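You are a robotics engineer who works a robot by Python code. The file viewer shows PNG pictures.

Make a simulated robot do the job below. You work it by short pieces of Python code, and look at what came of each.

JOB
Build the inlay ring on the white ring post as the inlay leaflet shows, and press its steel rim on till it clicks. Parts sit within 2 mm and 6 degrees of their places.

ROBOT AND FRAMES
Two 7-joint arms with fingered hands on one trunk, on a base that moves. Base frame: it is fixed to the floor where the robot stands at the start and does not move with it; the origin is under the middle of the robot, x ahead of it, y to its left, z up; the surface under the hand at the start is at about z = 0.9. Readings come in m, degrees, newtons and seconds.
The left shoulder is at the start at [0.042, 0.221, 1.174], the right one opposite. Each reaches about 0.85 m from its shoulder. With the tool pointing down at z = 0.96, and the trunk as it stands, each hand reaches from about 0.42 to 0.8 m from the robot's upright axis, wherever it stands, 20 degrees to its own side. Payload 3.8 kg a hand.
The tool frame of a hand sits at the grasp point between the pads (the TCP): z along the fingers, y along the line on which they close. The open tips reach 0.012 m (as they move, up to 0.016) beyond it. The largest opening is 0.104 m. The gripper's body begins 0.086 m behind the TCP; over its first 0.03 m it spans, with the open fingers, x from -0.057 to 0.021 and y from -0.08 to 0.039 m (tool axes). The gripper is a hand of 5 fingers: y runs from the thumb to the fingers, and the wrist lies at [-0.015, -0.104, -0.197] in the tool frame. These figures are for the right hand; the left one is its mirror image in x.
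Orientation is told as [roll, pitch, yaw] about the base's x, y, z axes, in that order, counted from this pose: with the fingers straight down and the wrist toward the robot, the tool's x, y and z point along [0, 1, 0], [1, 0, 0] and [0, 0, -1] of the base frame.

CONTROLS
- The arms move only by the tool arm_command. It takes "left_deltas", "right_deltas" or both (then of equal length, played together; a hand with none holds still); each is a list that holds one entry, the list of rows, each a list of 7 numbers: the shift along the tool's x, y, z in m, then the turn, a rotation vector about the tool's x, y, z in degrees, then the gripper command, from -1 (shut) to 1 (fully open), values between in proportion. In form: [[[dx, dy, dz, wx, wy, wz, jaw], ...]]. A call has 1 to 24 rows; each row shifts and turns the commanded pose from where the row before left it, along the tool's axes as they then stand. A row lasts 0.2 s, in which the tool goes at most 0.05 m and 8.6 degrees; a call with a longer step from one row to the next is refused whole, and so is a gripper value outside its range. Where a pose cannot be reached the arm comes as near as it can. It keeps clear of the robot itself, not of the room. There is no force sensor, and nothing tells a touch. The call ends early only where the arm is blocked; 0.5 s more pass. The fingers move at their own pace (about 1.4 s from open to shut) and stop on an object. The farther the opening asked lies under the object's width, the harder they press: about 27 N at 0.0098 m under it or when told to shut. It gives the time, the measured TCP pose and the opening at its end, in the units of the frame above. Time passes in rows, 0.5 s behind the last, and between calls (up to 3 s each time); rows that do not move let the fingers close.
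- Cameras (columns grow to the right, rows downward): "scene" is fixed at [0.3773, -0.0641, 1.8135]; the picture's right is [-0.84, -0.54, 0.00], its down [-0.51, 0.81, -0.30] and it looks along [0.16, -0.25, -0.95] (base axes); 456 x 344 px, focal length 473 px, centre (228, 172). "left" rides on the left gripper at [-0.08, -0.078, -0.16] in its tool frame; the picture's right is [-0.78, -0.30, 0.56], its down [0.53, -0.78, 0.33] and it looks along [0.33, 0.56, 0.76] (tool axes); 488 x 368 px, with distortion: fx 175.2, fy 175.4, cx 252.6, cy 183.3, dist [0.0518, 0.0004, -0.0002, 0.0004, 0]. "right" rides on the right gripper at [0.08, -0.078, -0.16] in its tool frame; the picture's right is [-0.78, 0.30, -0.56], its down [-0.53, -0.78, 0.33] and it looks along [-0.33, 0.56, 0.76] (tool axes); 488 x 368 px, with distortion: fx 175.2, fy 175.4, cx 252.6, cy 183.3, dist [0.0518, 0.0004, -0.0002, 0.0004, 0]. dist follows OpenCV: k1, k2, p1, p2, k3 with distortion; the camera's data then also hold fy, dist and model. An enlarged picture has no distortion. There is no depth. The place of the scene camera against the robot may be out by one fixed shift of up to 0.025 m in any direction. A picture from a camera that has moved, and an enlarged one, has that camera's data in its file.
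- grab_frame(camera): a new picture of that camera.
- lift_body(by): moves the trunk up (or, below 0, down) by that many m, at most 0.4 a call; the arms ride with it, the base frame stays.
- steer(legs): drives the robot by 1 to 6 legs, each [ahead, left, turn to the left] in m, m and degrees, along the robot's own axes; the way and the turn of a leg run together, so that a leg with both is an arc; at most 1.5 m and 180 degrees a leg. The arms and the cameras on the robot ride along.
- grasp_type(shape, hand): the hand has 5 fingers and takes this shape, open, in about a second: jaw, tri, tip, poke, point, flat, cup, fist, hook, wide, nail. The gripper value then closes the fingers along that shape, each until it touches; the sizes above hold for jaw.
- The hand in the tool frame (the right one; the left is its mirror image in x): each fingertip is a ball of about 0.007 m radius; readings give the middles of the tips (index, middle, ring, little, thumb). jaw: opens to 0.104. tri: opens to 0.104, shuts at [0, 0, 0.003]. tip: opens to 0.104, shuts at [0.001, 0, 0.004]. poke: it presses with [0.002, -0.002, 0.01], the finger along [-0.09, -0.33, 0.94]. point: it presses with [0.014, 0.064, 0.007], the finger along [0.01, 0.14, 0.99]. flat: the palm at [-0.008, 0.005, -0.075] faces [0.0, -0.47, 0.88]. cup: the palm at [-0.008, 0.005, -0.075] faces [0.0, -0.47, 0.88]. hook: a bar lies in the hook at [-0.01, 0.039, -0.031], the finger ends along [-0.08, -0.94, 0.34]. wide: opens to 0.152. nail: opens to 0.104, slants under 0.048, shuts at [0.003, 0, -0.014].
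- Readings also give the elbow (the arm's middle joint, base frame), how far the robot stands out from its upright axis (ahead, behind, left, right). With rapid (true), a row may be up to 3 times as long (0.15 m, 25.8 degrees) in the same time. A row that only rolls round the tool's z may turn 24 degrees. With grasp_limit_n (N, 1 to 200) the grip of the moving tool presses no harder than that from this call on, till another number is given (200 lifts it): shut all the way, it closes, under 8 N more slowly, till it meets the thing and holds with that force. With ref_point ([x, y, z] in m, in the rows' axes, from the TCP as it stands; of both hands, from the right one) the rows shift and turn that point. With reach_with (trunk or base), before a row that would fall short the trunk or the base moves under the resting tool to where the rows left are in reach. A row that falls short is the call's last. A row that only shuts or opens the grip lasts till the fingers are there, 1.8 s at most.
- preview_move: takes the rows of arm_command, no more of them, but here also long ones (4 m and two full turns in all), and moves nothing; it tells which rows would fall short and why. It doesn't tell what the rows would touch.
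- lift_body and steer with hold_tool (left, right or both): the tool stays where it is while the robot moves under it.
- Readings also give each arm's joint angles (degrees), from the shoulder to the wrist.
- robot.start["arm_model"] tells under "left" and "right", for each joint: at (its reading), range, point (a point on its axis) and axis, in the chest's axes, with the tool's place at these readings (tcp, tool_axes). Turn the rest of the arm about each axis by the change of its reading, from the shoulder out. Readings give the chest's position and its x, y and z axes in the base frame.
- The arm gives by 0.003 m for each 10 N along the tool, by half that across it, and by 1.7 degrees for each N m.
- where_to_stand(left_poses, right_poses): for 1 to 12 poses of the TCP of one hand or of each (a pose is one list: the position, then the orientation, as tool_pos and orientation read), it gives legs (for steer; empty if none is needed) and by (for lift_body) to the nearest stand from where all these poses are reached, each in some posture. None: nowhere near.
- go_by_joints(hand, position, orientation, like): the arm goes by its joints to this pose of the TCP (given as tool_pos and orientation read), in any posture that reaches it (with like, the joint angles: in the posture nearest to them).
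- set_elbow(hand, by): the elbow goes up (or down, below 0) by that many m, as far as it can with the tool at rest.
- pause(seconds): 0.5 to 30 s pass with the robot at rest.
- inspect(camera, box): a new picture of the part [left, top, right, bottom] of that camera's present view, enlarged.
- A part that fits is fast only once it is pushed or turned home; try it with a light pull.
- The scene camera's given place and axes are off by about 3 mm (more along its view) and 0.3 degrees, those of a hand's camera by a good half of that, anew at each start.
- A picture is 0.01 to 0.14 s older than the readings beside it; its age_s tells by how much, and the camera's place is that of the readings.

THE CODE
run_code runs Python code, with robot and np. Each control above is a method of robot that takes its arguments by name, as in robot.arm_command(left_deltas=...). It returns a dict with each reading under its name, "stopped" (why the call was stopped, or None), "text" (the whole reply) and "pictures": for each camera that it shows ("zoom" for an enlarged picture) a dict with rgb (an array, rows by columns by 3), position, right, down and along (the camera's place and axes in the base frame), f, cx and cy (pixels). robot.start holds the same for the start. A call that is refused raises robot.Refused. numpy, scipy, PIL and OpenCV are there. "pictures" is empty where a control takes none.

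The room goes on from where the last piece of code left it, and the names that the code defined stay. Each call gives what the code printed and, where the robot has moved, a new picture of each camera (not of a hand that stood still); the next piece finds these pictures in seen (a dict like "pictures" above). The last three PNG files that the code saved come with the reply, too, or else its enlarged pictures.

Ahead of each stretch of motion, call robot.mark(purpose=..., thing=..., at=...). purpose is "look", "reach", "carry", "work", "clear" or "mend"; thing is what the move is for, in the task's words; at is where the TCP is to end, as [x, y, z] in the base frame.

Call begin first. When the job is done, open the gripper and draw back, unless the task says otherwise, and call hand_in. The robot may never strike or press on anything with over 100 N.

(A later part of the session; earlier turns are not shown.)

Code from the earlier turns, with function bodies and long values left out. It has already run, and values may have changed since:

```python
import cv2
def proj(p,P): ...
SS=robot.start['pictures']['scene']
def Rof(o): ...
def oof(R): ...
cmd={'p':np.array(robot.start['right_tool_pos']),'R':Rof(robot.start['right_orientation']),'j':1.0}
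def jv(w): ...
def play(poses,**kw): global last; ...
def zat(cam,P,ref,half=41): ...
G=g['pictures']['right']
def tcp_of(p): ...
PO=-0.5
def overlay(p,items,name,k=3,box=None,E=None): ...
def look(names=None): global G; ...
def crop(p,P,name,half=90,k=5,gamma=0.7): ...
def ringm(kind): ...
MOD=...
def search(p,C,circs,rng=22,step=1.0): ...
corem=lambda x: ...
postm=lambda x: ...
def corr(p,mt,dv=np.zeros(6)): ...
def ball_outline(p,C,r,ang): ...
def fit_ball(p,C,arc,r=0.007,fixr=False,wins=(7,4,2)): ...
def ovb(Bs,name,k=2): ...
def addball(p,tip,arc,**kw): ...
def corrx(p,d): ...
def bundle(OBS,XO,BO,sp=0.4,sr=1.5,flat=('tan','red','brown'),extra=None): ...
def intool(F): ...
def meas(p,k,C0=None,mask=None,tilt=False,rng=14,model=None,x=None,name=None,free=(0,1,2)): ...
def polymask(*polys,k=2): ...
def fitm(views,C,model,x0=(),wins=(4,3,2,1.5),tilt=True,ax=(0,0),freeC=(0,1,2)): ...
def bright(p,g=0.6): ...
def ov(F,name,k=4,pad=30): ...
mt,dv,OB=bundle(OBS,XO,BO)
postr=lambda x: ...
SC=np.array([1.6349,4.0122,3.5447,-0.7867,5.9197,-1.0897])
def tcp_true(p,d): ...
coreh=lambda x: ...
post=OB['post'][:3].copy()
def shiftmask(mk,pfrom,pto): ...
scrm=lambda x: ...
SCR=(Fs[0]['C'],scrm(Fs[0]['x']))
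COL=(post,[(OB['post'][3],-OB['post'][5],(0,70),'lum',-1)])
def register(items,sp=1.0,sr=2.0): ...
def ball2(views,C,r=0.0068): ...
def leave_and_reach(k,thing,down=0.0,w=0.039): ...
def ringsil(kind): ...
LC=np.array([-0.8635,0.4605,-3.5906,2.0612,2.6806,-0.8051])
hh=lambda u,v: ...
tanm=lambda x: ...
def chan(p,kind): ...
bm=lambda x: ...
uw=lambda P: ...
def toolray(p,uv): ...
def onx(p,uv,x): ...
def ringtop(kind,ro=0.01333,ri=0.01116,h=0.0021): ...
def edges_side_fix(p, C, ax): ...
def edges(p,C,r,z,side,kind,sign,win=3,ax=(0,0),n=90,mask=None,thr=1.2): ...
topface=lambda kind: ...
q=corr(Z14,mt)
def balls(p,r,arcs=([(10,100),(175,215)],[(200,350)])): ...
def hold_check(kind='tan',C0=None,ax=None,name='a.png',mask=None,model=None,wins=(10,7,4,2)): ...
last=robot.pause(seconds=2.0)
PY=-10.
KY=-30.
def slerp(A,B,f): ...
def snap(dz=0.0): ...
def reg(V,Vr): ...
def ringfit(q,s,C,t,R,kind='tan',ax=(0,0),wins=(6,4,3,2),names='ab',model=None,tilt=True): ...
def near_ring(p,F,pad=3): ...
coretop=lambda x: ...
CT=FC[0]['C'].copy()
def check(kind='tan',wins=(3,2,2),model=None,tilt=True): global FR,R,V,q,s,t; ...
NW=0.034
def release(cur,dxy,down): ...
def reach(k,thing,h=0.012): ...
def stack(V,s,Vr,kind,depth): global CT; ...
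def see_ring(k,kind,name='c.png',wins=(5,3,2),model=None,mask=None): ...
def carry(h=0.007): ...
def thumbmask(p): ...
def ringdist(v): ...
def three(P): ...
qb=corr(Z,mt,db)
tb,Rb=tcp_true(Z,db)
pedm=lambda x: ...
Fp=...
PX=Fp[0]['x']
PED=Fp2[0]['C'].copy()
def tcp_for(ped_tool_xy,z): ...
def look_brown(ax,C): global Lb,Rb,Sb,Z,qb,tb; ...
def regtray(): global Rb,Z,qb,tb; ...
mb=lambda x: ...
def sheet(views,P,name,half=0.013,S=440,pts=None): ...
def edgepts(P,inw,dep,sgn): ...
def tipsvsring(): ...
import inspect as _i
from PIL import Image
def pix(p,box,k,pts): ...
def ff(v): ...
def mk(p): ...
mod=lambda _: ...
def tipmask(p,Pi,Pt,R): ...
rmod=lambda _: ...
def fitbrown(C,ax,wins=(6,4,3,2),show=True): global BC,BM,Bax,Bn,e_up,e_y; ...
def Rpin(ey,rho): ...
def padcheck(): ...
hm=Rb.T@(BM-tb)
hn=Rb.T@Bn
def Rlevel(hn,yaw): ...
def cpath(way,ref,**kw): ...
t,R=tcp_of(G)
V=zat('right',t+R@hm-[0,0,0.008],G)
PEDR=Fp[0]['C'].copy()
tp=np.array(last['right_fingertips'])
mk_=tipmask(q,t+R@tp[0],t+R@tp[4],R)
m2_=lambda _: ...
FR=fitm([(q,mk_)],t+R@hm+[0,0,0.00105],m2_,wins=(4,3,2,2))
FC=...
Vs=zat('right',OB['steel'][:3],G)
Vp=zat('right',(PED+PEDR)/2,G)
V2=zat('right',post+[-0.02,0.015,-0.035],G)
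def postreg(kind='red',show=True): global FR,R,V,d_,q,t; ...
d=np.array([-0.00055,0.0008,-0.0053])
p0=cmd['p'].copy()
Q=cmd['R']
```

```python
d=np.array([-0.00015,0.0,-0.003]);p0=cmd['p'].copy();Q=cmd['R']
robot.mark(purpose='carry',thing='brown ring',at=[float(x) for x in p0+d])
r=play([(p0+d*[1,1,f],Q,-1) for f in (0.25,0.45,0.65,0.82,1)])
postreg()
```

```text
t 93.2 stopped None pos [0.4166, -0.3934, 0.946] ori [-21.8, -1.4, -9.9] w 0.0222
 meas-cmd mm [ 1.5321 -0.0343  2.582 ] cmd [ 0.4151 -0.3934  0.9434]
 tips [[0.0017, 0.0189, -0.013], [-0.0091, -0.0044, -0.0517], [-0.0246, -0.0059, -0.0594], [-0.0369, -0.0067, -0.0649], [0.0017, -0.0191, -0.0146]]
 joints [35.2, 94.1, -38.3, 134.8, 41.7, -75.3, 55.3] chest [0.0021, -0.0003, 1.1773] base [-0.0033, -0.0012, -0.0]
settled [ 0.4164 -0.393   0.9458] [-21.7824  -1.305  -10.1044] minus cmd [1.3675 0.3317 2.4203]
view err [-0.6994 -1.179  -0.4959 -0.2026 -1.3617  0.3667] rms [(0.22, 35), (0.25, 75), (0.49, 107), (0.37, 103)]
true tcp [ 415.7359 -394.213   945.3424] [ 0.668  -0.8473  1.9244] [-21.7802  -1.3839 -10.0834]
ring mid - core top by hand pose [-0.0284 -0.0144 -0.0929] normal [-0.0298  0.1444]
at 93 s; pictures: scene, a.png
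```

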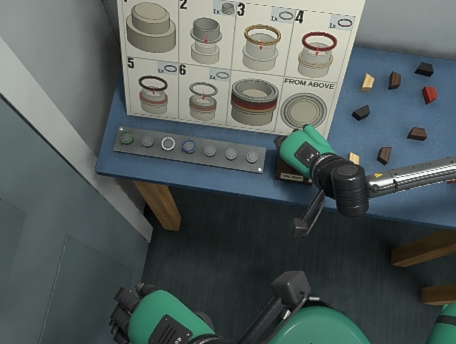

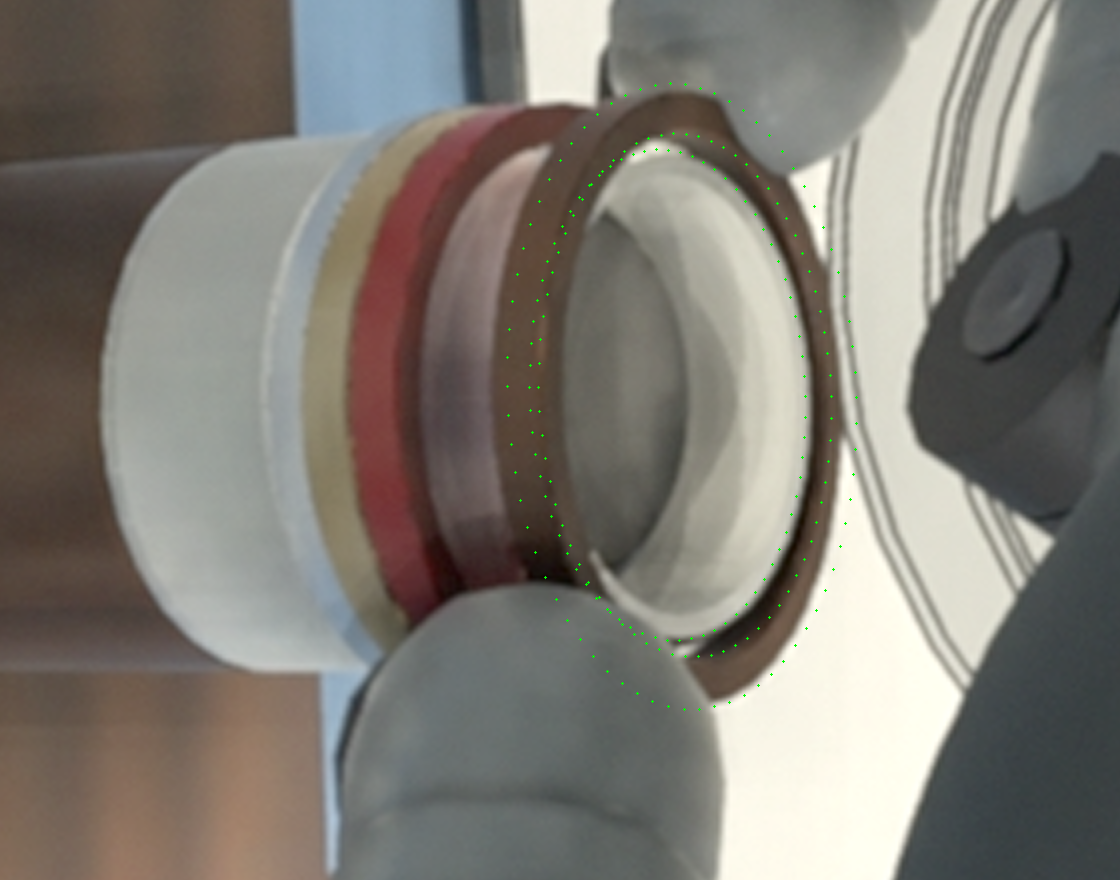

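```python
hs=np.array([-0.39,0.92,0]);p0=cmd['p'].copy();Q=cmd['R']
e=p0+0.001*hs+[0,0,-0.0015]
robot.mark(purpose='carry',thing='brown ring',at=[float(x) for x in e])
r=play([(p0+0.0006*hs,Q,-1),(p0+0.001*hs,Q,-1),(p0+0.001*hs+[0,0,-0.0005],Q,-1),(p0+0.001*hs+[0,0,-0.001],Q,-1),(e,Q,-1)])
postreg()
```

```text
t 94.6 stopped None pos [0.4156, -0.3907, 0.9435] ori [-21.8, -1.4, -10.0] w 0.0222
 meas-cmd mm [0.9221 1.7457 1.582 ] cmd [ 0.4147 -0.3924  0.9419]
 tips [[0.0016, 0.018, -0.0136], [-0.0091, -0.0044, -0.0517], [-0.0246, -0.0059, -0.0594], [-0.0369, -0.0067, -0.0649], [0.0017, -0.0191, -0.0146]]
 joints [35.0, 93.8, -38.5, 135.0, 41.2, -75.6, 55.6] chest [0.0023, -0.0004, 1.1773] base [-0.0033, -0.0012, -0.0]
settled [ 0.4149 -0.3927  0.9439] [-21.9004  -1.3313 -10.1331] minus cmd [ 0.1875 -0.2641  1.934 ]
view err [ 0.1257  0.2106 -0.614   1.8486 -1.5341  0.8699] rms [(0.24, 35), (0.2, 77), (0.54, 104), (0.38, 106)]
true tcp [ 414.9911 -392.4993  943.238 ] [ 0.3132 -0.0536  1.32  ] [-21.7806  -1.3992 -10.0861]
ring mid - core top by hand pose [-0.7765  1.7001 -2.1975] normal [-0.0448  0.1476]
at 95 s; pictures: scene, a.png
```

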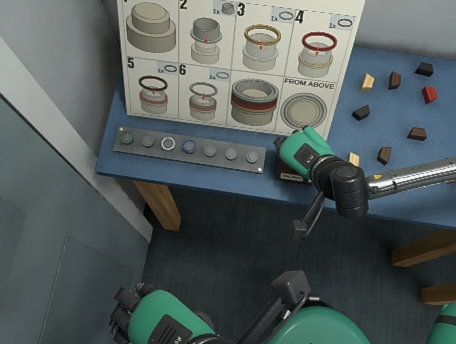

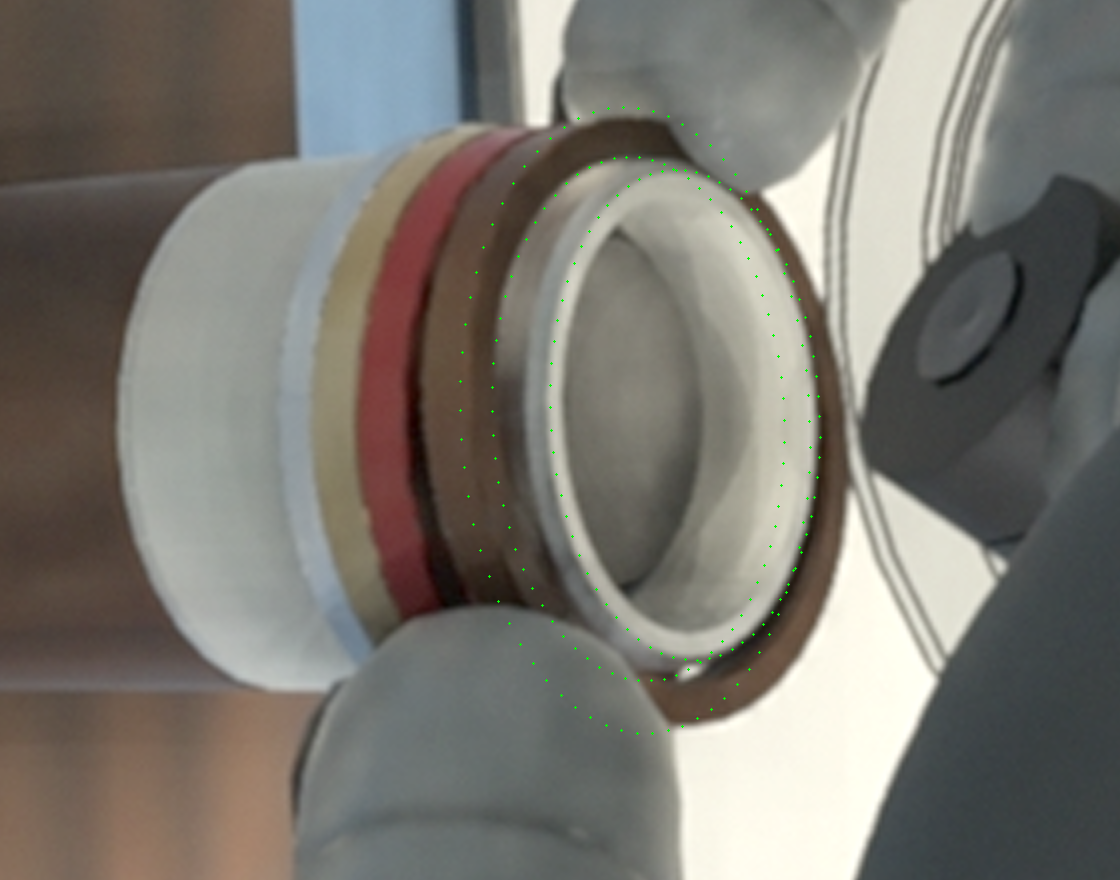

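```python
p1=cmd['p'].copy();Q=cmd['R'];c1=p1+Q@hm
Qe=Rof([0,0,PY])
tail=[(p1-0.0005*hs,Q,jv(NW)),(p1-0.0005*hs,Q,jv(NW)),(p1-0.0005*hs,Q,jv(NW))]
robot.mark(purpose='clear',thing='brown ring',at=[float(x) for x in c1+[0,0,0.034]-Qe@hm])
ps=[(p1,Q,jv(NW))]+[(c1+[0,0,h]-slerp(Q,Qe,f)@hm,slerp(Q,Qe,f),jv(NW)) for h,f in ((0.003,0),(0.009,0.1),(0.017,0.38),(0.026,0.7),(0.034,1))]
r=play(ps)
V,s,Vr=snap()
for p,n in ((V,'a'),(s,'b')): Image.fromarray(cv2.resize(bright(p,0.7)['rgb'],None,fx=2,fy=2,interpolation=cv2.INTER_CUBIC)).save(n+'.png')
```

```text
t 97.1 stopped None pos [0.4152, -0.3877, 0.9765] ori [0.0, -0.1, -10.1] w 0.0333
 meas-cmd mm [-0.1136 -0.6455  2.2005] cmd [ 0.4153 -0.3871  0.9743]
 tips [[0.002, 0.0234, -0.0132], [-0.0079, -0.0041, -0.0467], [-0.0251, -0.0075, -0.0553], [-0.0359, -0.0081, -0.0618], [0.0017, -0.0249, -0.0155]]
 joints [43.8, 109.6, -44.0, 131.1, 69.6, -48.9, 51.3] chest [0.0026, -0.0001, 1.177] base [-0.0033, -0.0012, -0.0]
settled [ 0.4146 -0.3882  0.9752] [  0.0046   0.1226 -10.1607] minus cmd [-0.7538 -1.1498  0.8632]
at 97 s; pictures: scene, right, a.png, b.png
```

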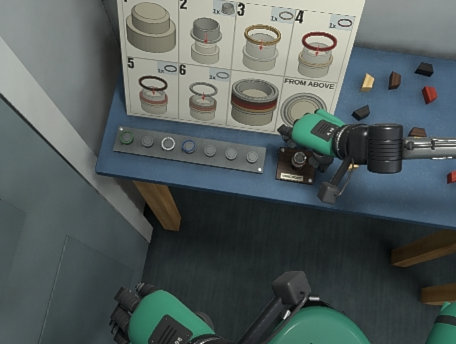

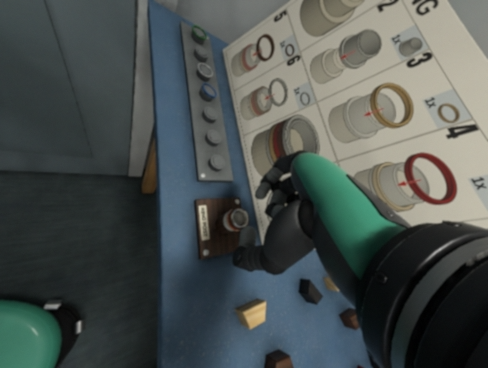

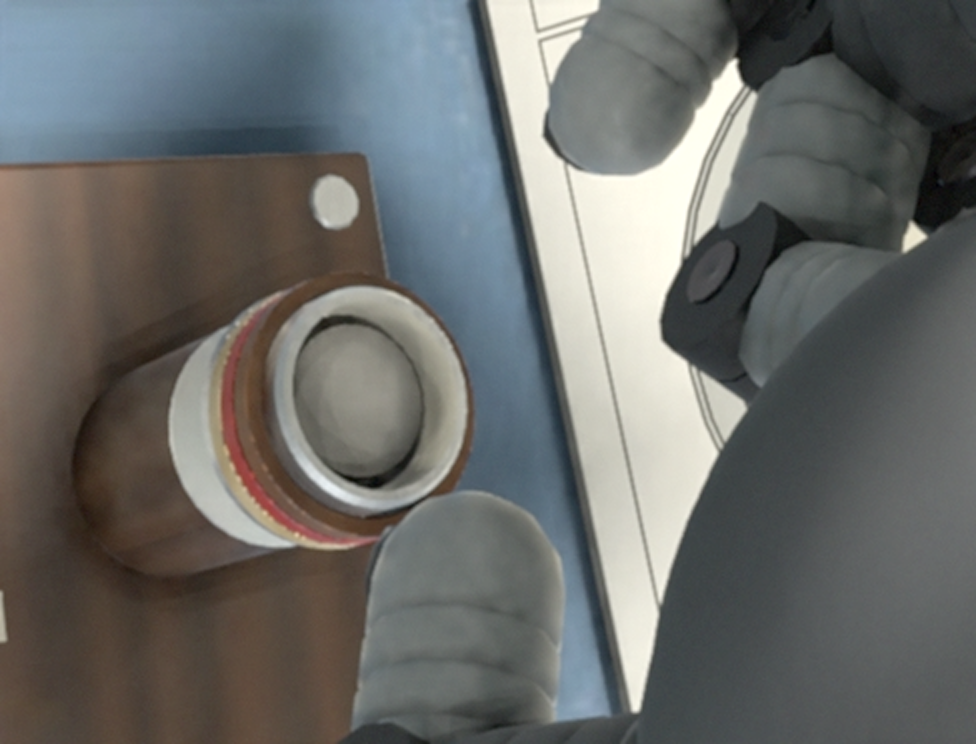

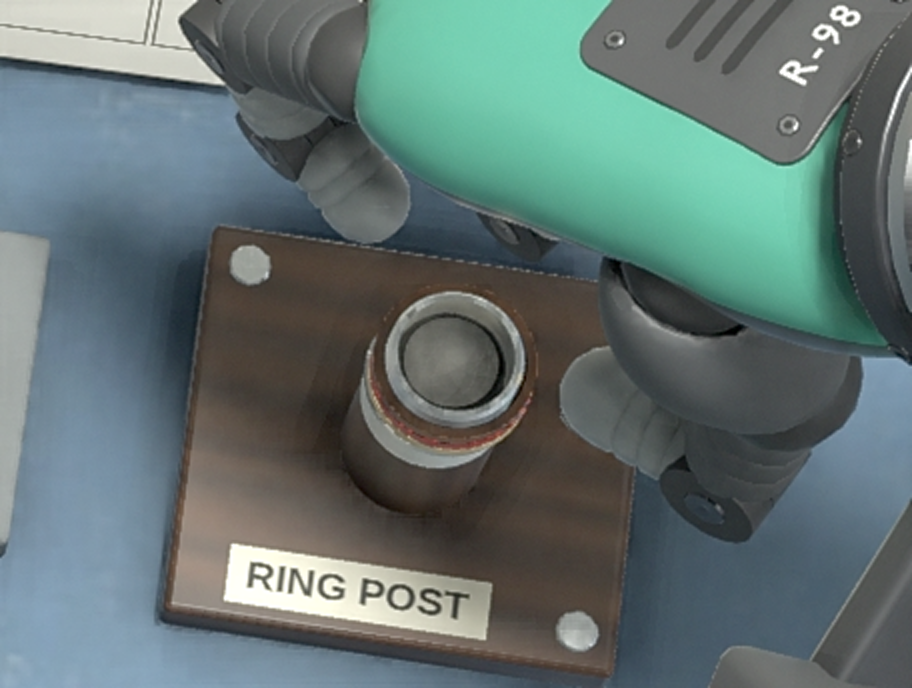

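```python
def stackviews():
    global V,s,Lp,q,t,R,CT,FC
    look();t,R=tcp_of(G)
    V=zat('right',CT-[0,0,0.004],G);Vp=zat('right',(PED+PEDR)/2,G)
    s=corrx(zat('scene',post+[0.004,-0.003,0.012],SS,38),SC)
    GL=robot.grab_frame(camera='left')['pictures']['left'];Lp=corrx(zat('left',CT,GL),LC)
    d=register([(V,COL,thumbmask(V)),(V,SCR,None),(Vp,(PED,pedm(PX)),None),(Vp,(PEDR,pedm(PX)),None)]);q=corr(V,mt,d);t,R=tcp_true(V,d)
    print('true tcp',t*1000,(t-cmd['p'])*1000)
stackviews()
FC=fitm([(q,None),(s,None)],CT,lambda _:[(0.00934,0,'all','rgb',0),(0.0105,0,(120,180),'rgb',0)],wins=(5,3,2,2),tilt=False);CT=FC[0]['C'].copy()
print('core top - post',(CT-post)*1000)
for p,n in ((q,'a'),(s,'b'),(Lp,'c')):
    u,v=proj(p,CT)[0];h=0.021*p['f']/np.linalg.norm(CT-p['position']);k=int(round(480/h))
    overlay(bright(p,0.6),[(CT,0.01333,-0.0044)],n+'.png',k,box=(u-h,v-h,u+h,v+h))
```

```text
settled [ 0.4146 -0.3882  0.9752] [  0.0046   0.1226 -10.1607] minus cmd [-0.7538 -1.1498  0.8632]
view err [ 0.7493  0.2689  0.9339  1.8255 -3.3949 -0.9077] rms [(0.13, 35), (0.34, 84), (0.34, 148), (0.57, 125)]
true tcp [ 415.3091 -387.9354  976.0965] [-0.0045 -0.8808  1.797 ]
C [ 416.284  -387.3116  958.5817] x [] tilt [0. 0.] rms 0.51 216
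core top - post [-0.343   0.1241 12.5334]
Traceback (most recent call last):
  File "code108", line 14, in <module>
    overlay(bright(p,0.6),[(CT,0.01333,-0.0044)],n+'.png',k,box=(u-h,v-h,u+h,v+h))
    ~~~~~~~^^^^^^^^^^^^^^^^^^^^^^^^^^^^^^^^^^^^^^^^^^^^^^^^^^^^^^^^^^^^^^^^^^^^^^^
  File "code13", line 56, in overlay
    Image.fromarray(im).save(name)
    ~~~~~~~~~~~~~~~~~~~~~~~~^^^^^^
ValueError: cannot write empty image
at 97 s; pictures: a.png, b.png
```

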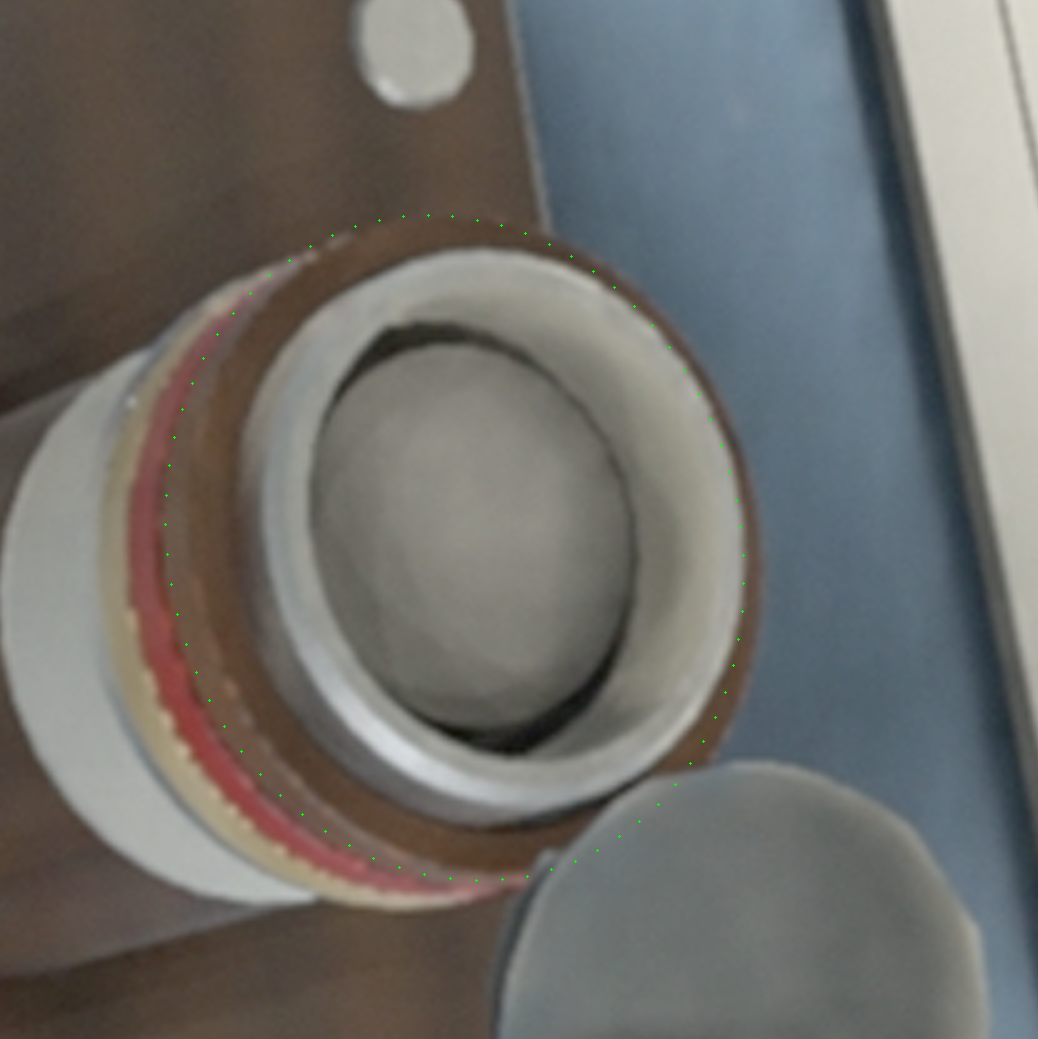

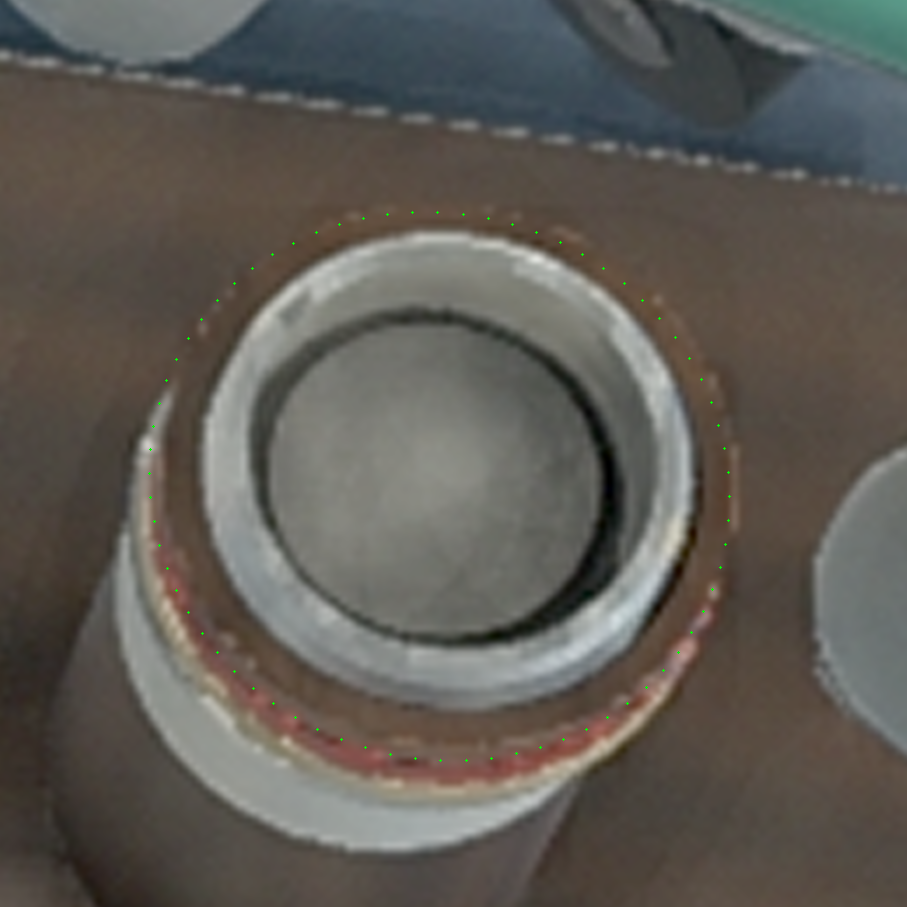

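```python
def unwrap(p,C,r,name=None,z0=-0.015,z1=0.002,span=85,k=40):
    az=np.arctan2(*(p['position']-C)[[1,0]]);zs=np.arange(z1,z0,-0.001/k);an=az+np.radians(np.linspace(-span,span,900))
    X=np.stack([np.repeat((C[0]+r*np.cos(an))[None],len(zs),0),np.repeat((C[1]+r*np.sin(an))[None],len(zs),0),np.repeat((C[2]+zs)[:,None],len(an),1)],-1)
    uv=proj(p,X.reshape(-1,3)).reshape(len(zs),len(an),2).astype(np.float32)+PO
    im=cv2.remap(np.ascontiguousarray(bright(p,0.6)['rgb']),uv[...,0].astype(np.float32),uv[...,1].astype(np.float32),cv2.INTER_CUBIC)
    for z in range(int(z0*1000)+1,int(z1*1000)+1):
        y=int(round((z1*1000-z)*k))
        for x in (0,435,870): cv2.line(im,(x,y),(x+30,y),(0,255,0),1)
        cv2.putText(im,str(z),(32,y+4),0,0.45,(255,255,0),1)
    if name: Image.fromarray(im).save(name)
    return im
unwrap(q,CT,0.01333,'a.png')
Zl=robot.inspect(camera='scene',box=[222,62,298,128])['pictures']['zoom']
Image.fromarray(cv2.resize(Zl['rgb'],None,fx=2,fy=2,interpolation=cv2.INTER_CUBIC)).save('b.png')
Zl=robot.inspect(camera='right',box=[235,100,335,180])['pictures']['zoom']
Image.fromarray(cv2.resize(Zl['rgb'],None,fx=2,fy=2,interpolation=cv2.INTER_CUBIC)).save('c.png')
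```

```text
at 97 s; pictures: a.png, b.png, c.png
```

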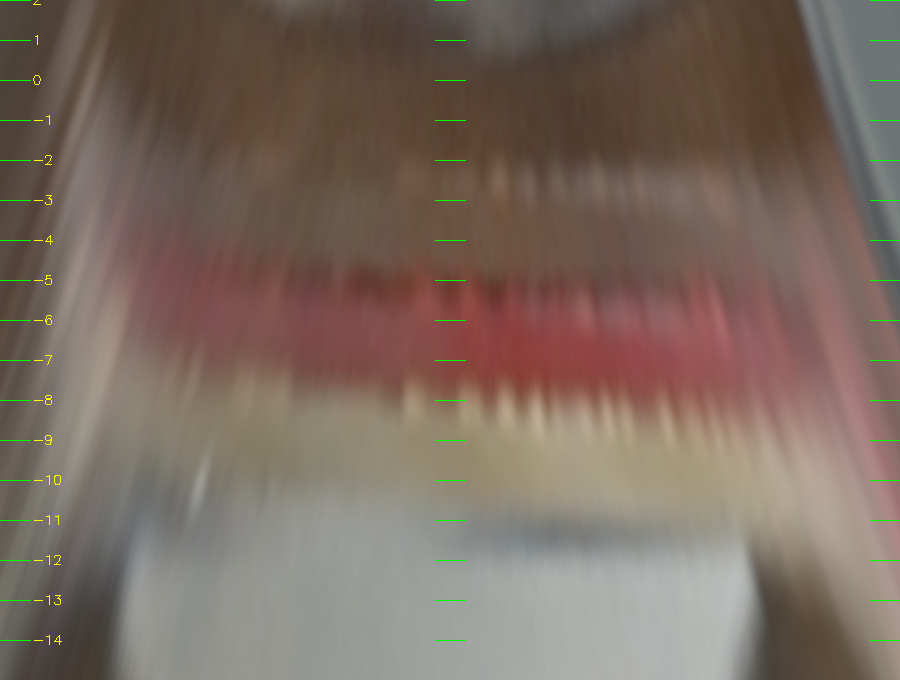

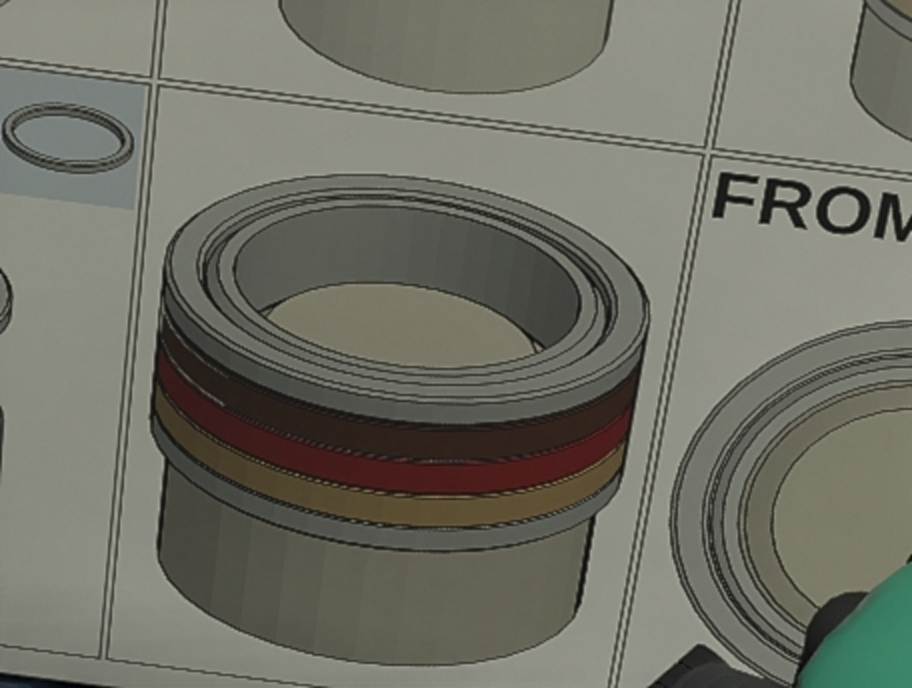

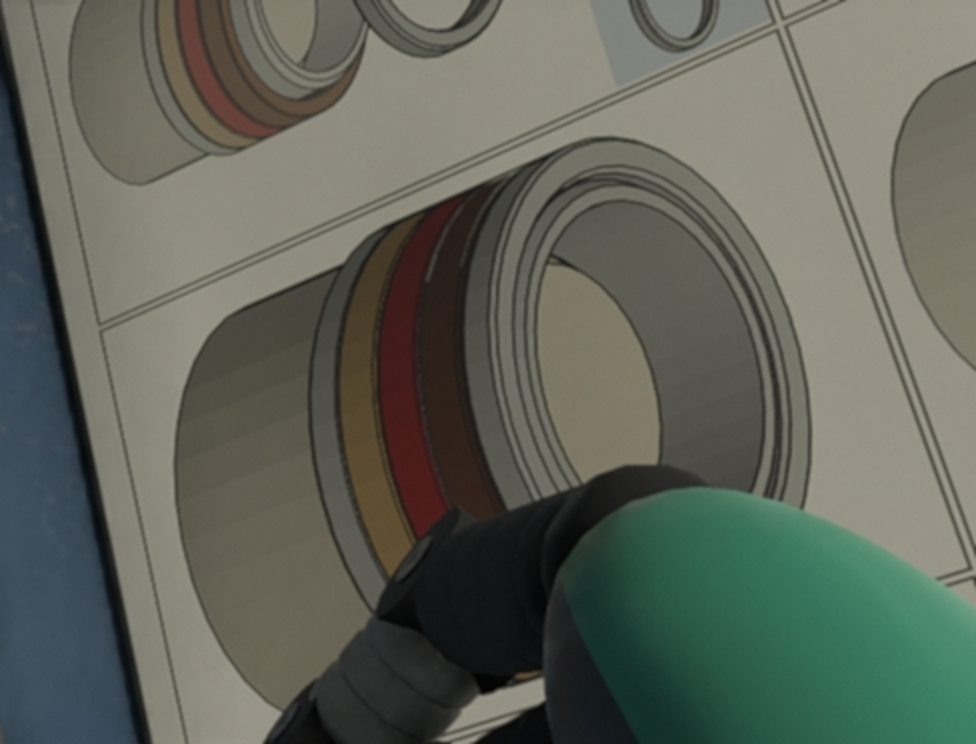

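```python
print(OB['steel'],MOD['steel'][0](OB['steel'][3:]))
SM=OB['steel'][:3]-[0,0,0.0012]
BP=np.array([0.0025,-0.0003,-0.015])
Qk=Rof([0,-1.2,KY]);print((Qk@np.array([0,41.7,0.9]))[2])
c0=cmd['p']+cmd['R']@BP;e=SM-[0,0,0.0008];dd=e-c0
m1=c0+0.25*dd;m1[2]=c0[2]
m2=c0+0.85*dd;m2[2]=SM[2]+0.036
m3=e+[0,0,0.014]
ps=cpath([(m1,slerp(cmd['R'],Qk,0.25),jv(NW)),(m2,slerp(cmd['R'],Qk,0.9),jv(NW)),(m3,Qk,jv(NW))],BP,vmax=0.03)
ps+=[(e+[0,0,h]-Qk@BP,Qk,jv(w)) for h,w in ((0.008,NW),(0.003,0.0325),(0,0.031))]
robot.mark(purpose='reach',thing='steel rim',at=[float(x) for x in ps[-1][0]])
r=play(ps)
Z,Sb,Lb=three(OB['steel'][:3])
for p,n in ((Z,'a'),(Sb,'b'),(Lb,'c')): overlay(bright(p,0.7),[],n+'.png',2)
```

```text
[ 0.6572 -0.2837  0.9238  0.013   0.0113] [(np.float64(0.013042778538298145), 0, 'far', 'lum', -1), (np.float64(0.011307991997245616), 0, 'all', 'lum', 1)]
-0.026503705991375793
t 100.6 stopped None pos [0.6577, -0.2851, 0.9071] ori [0.3, -1.4, -29.8] w 0.0316
 meas-cmd mm [1.1918 1.0265 0.3053] cmd [ 0.6565 -0.2861  0.9068]
 tips [[0.002, 0.0218, -0.0143], [-0.0079, -0.0041, -0.0467], [-0.0251, -0.0075, -0.0553], [-0.0366, -0.0075, -0.0615], [0.0019, -0.0228, -0.0147]]
 joints [62.2, 36.7, -48.3, 78.6, 26.8, -80.7, 57.8] chest [0.0032, 0.0003, 1.1784] base [-0.0033, -0.0012, -0.0]
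settled [ 0.6552 -0.2872  0.9064] [  0.1579  -1.269  -29.8977] minus cmd [-1.2763 -1.112  -0.4028]
at 101 s; pictures: scene, right, a.png, b.png, c.png
```

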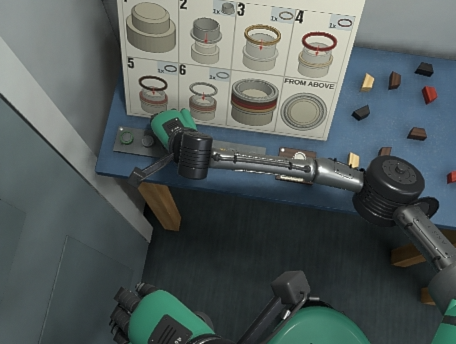

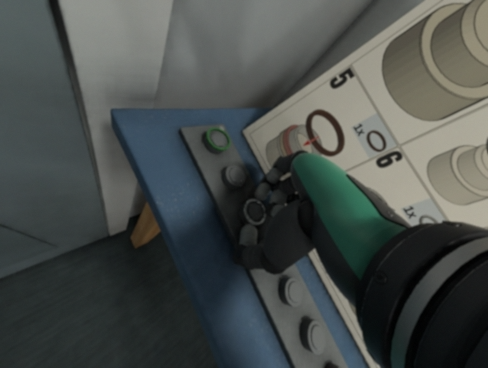

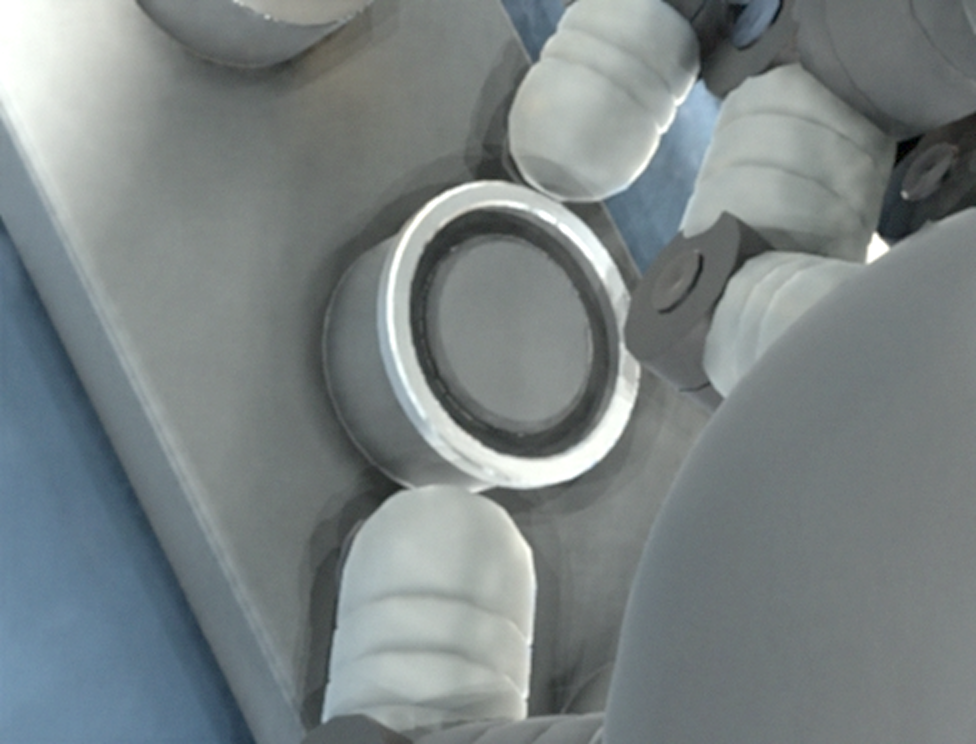

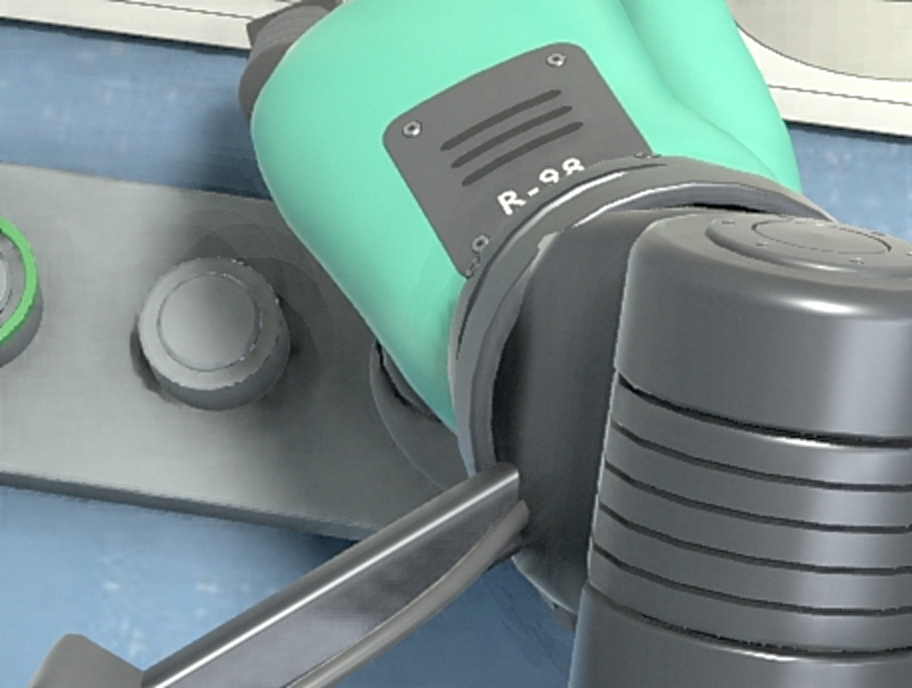

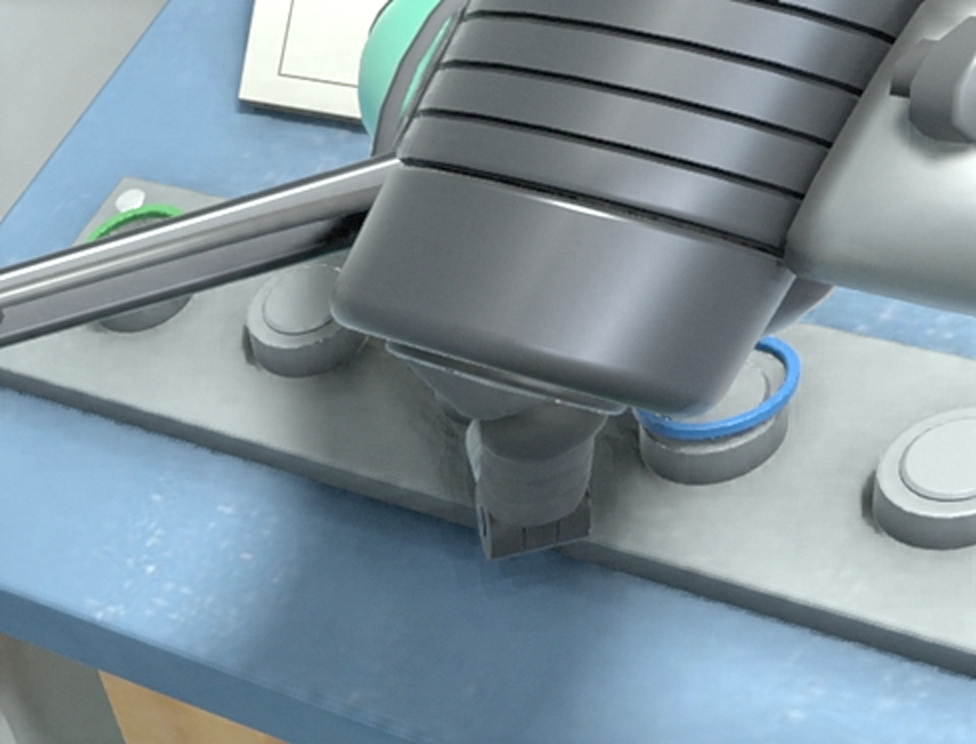

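```python
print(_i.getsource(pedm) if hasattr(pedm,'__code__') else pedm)
Pt_=OB['tan'][:3].copy();Pt_[2]=PED[2];Pc_=OB['core'][:3].copy();Pc_[2]=PED[2]
Ft=fitm([(Sb,None),(Lb,None)],Pt_,lambda _:pedm(PX),tilt=False,freeC=(0,1),wins=(5,3,2));PEDT=Ft[0]['C'].copy()
GL=robot.grab_frame(camera='left')['pictures']['left'];Lc=corrx(zat('left',(Pc_+PEDR)/2,GL),LC)
Fc=fitm([(Lc,None)],Pc_,lambda _:pedm(PX),tilt=False,freeC=(0,1),wins=(5,3,2));PEDC=Fc[0]['C'].copy()
Fr=fitm([(Lc,None)],PEDR,lambda _:pedm(PX),tilt=False,freeC=(0,1),wins=(5,3,2))
print('red ped by left - PEDR',(Fr[0]['C']-PEDR)*1000)
for k,P in ((0,PED),(1,PEDR),(2,PEDC),(4,OB['steel'][:3]),(5,PEDT)): print(k,(P-(PED+k/5*(PEDT-PED)))*1000)
PEDC=PED+2/5*(PEDT-PED)
def rimcheck():
    global Z,qb,tb,Rb,RC
    look();t,R=tcp_of(G)
    Z=zat('right',t+R@np.array([0.0015,-0.0007,-0.0087]),G);Vt=zat('right',PEDT,G);Vc=zat('right',(PEDC+PEDR)/2,G)
    db=register([(Vt,(PEDT,pedm(PX)),None),(Vc,(PEDC,pedm(PX)),None),(Vc,(PEDR,pedm(PX)),None)]);qb=corr(Z,mt,db);tb,Rb=tcp_true(Z,db)
    print('true tcp',tb*1000,(tb-cmd['p'])*1000,oof(Rb),'rim mid (from start) in tool',Rb.T@(SM-tb)*1000)
    tp=np.array(last['right_fingertips']);mk_=tipmask(qb,tb+Rb@tp[0],tb+Rb@tp[4],Rb)
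    F=fitm([(qb,mk_)],OB['steel'][:3],lambda _:MOD['steel'][0](OB['steel'][3:]),tilt=False,freeC=(0,1),wins=(5,3,2));RC=F[0]['C']
    print('rim mid (seen) in tool',Rb.T@(RC-[0,0,0.0012]-tb)*1000);ov(F[0],'a.png',4)
    overlay(bright(corr(Vt,mt,db),0.7),[(PEDT,0.0119,0)],'b.png',1);overlay(bright(corr(Vc,mt,db),0.7),[(PEDC,0.0119,0),(PEDR,0.0119,0)],'c.png',1)
rimcheck()
```

```text
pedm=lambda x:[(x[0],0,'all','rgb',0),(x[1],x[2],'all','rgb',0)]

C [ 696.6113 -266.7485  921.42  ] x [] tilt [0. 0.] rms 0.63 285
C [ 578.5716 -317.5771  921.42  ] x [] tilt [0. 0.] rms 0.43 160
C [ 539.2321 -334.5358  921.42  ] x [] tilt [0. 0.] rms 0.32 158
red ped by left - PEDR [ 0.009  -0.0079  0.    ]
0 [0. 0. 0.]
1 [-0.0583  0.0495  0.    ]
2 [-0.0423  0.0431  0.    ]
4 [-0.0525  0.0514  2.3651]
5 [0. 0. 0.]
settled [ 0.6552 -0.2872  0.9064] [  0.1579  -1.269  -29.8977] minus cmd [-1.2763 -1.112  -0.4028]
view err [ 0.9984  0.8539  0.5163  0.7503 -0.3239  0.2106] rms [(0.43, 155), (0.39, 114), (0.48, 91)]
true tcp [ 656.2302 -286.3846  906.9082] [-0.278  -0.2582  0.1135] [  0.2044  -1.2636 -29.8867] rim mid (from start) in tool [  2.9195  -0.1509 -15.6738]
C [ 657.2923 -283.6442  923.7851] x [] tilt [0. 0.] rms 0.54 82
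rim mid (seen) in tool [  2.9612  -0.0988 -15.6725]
at 101 s; pictures: a.png, b.png, c.png
```

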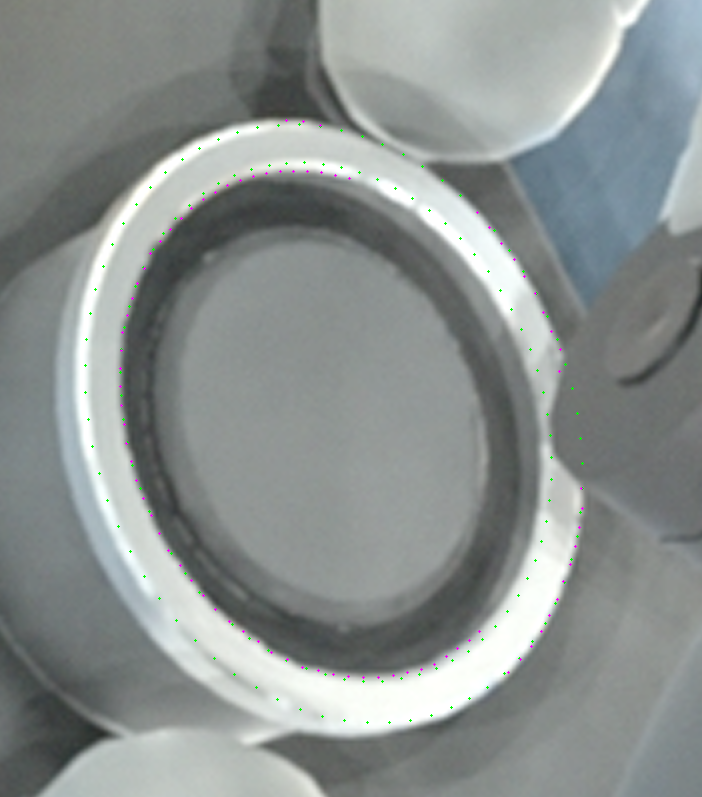

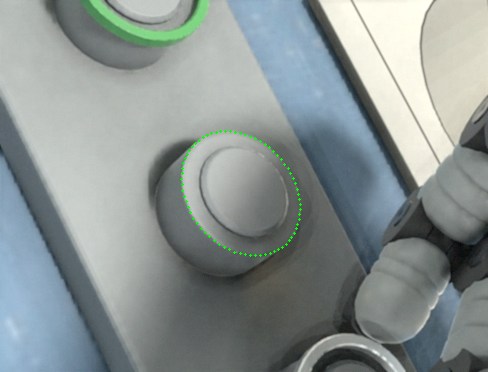

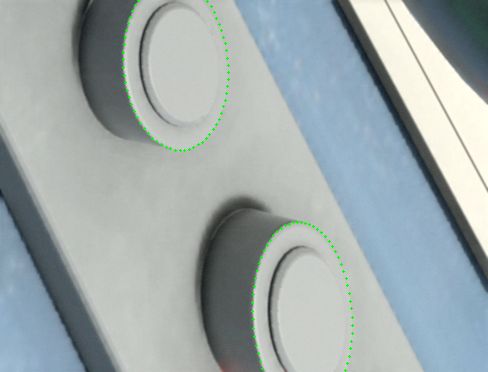

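```python
Q=cmd['R'];d=Q@np.array([0.0004,0.00015,-0.0008]);p=cmd['p']+d
robot.mark(purpose='reach',thing='steel rim',at=[float(x) for x in p])
r=play([(p,Q,cmd['j'])])
rimcheck();e=Rb.T@(RC-[0,0,0.0012]-tb)-np.array([0.0025,-0.0003,-0.0149]);print(e*1000)
if abs(e[0])<0.001 and abs(e[1])<0.0007 and abs(e[2])<0.0005:
    r=play([(p,Q,jv(0.0277)),(p,Q,jv(0.0277)),(p,Q,-1)],grasp_limit_n=2)
    rimcheck()
```

```text
t 101.0 stopped None pos [0.6584, -0.285, 0.9086] ori [0.2, -1.5, -29.7] w 0.0315
 meas-cmd mm [1.5765 0.8467 1.0024] cmd [ 0.6568 -0.2858  0.9076]
 tips [[0.002, 0.0218, -0.0143], [-0.0079, -0.0041, -0.0467], [-0.0251, -0.0075, -0.0553], [-0.0366, -0.0075, -0.0615], [0.0019, -0.0228, -0.0147]]
 joints [62.3, 36.7, -48.3, 78.6, 26.8, -80.8, 57.7] chest [0.0032, 0.0003, 1.1784] base [-0.0033, -0.0012, -0.0]
settled [ 0.6582 -0.287   0.9073] [  0.2084  -1.2707 -29.7294] minus cmd [ 1.4082 -1.1809 -0.2741]
view err [-1.8575  0.566   1.1831  0.4719 -0.0431 -2.5669] rms [(0.52, 156), (0.27, 89), (0.39, 112)]
true tcp [ 656.3742 -286.4615  908.5066] [-0.4493 -0.6149  0.909 ] [  0.2331  -1.2594 -29.877 ] rim mid (from start) in tool [  2.9159  -0.3499 -14.0778]
C [ 657.2864 -283.6408  923.7851] x [] tilt [0. 0.] rms 0.5 93
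rim mid (seen) in tool [  2.9575  -0.3046 -14.0766]
[ 0.4575 -0.0046  0.8234]
at 101 s; pictures: scene, a.png, b.png, c.png
```

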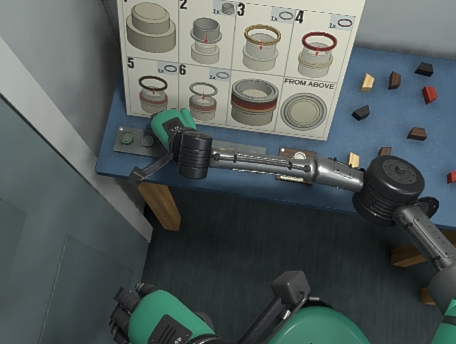

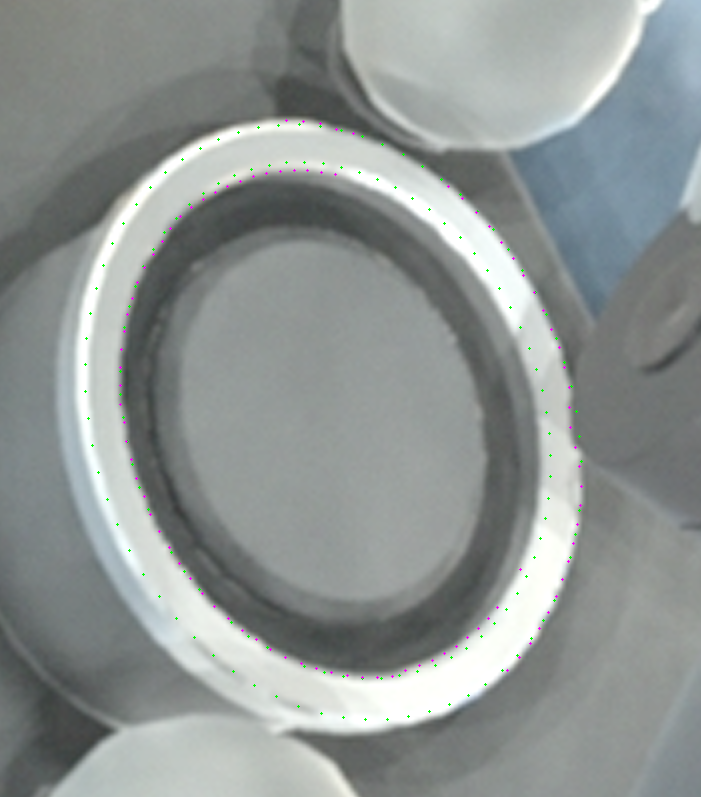

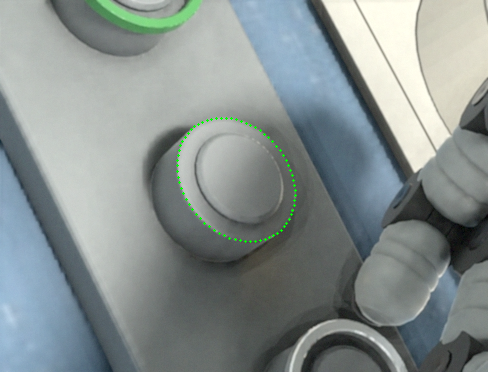

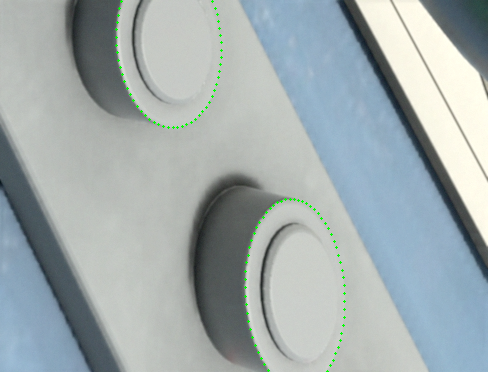

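```python
p=cmd['p']+Q@np.array([0.0002,0.0,0.0005])
robot.mark(purpose='reach',thing='steel rim',at=[float(x) for x in p])
r=play([(p,Q,cmd['j'])])
rimcheck();e=Rb.T@(RC-[0,0,0.0012]-tb)-np.array([0.0025,-0.0003,-0.01475]);print(e*1000)
if abs(e[0])<0.001 and abs(e[1])<0.0007 and abs(e[2])<0.00055:
    r=play([(p,Q,jv(0.0277)),(p,Q,jv(0.0277)),(p,Q,-1)],grasp_limit_n=2)
    rimcheck()
```

```text
t 101.7 stopped None pos [0.6576, -0.2855, 0.9085] ori [0.1, -1.4, -29.8] w 0.0315
 meas-cmd mm [0.6674 0.1787 1.4023] cmd [ 0.6569 -0.2857  0.9071]
 tips [[0.002, 0.0218, -0.0143], [-0.0079, -0.0041, -0.0467], [-0.0251, -0.0075, -0.0553], [-0.0366, -0.0075, -0.0615], [0.0019, -0.0228, -0.0147]]
 joints [62.3, 36.6, -48.3, 78.8, 26.8, -81.0, 57.8] chest [0.0032, 0.0004, 1.1784] base [-0.0033, -0.0012, -0.0]
settled [ 0.6574 -0.2857  0.9094] [  0.1796  -1.2362 -30.0046] minus cmd [ 0.4457 -0.0201  2.3169]
view err [-1.2985  0.0262 -0.4199  0.352  -0.2304  1.379 ] rms [(0.49, 155), (0.33, 104), (0.4, 105)]
true tcp [ 656.0799 -285.6726  908.9947] [-0.8527  0.0061  1.897 ] [  0.2037  -1.2376 -29.9261] rim mid (from start) in tool [  2.3694   0.2803 -13.5791]
C [ 657.3402 -283.6391  923.7851] x [] tilt [0. 0.] rms 0.58 87
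rim mid (seen) in tool [  2.4394   0.3713 -13.5769]
[-0.0606  0.6713  1.1731]
at 102 s; pictures: scene, a.png, b.png, c.png
```

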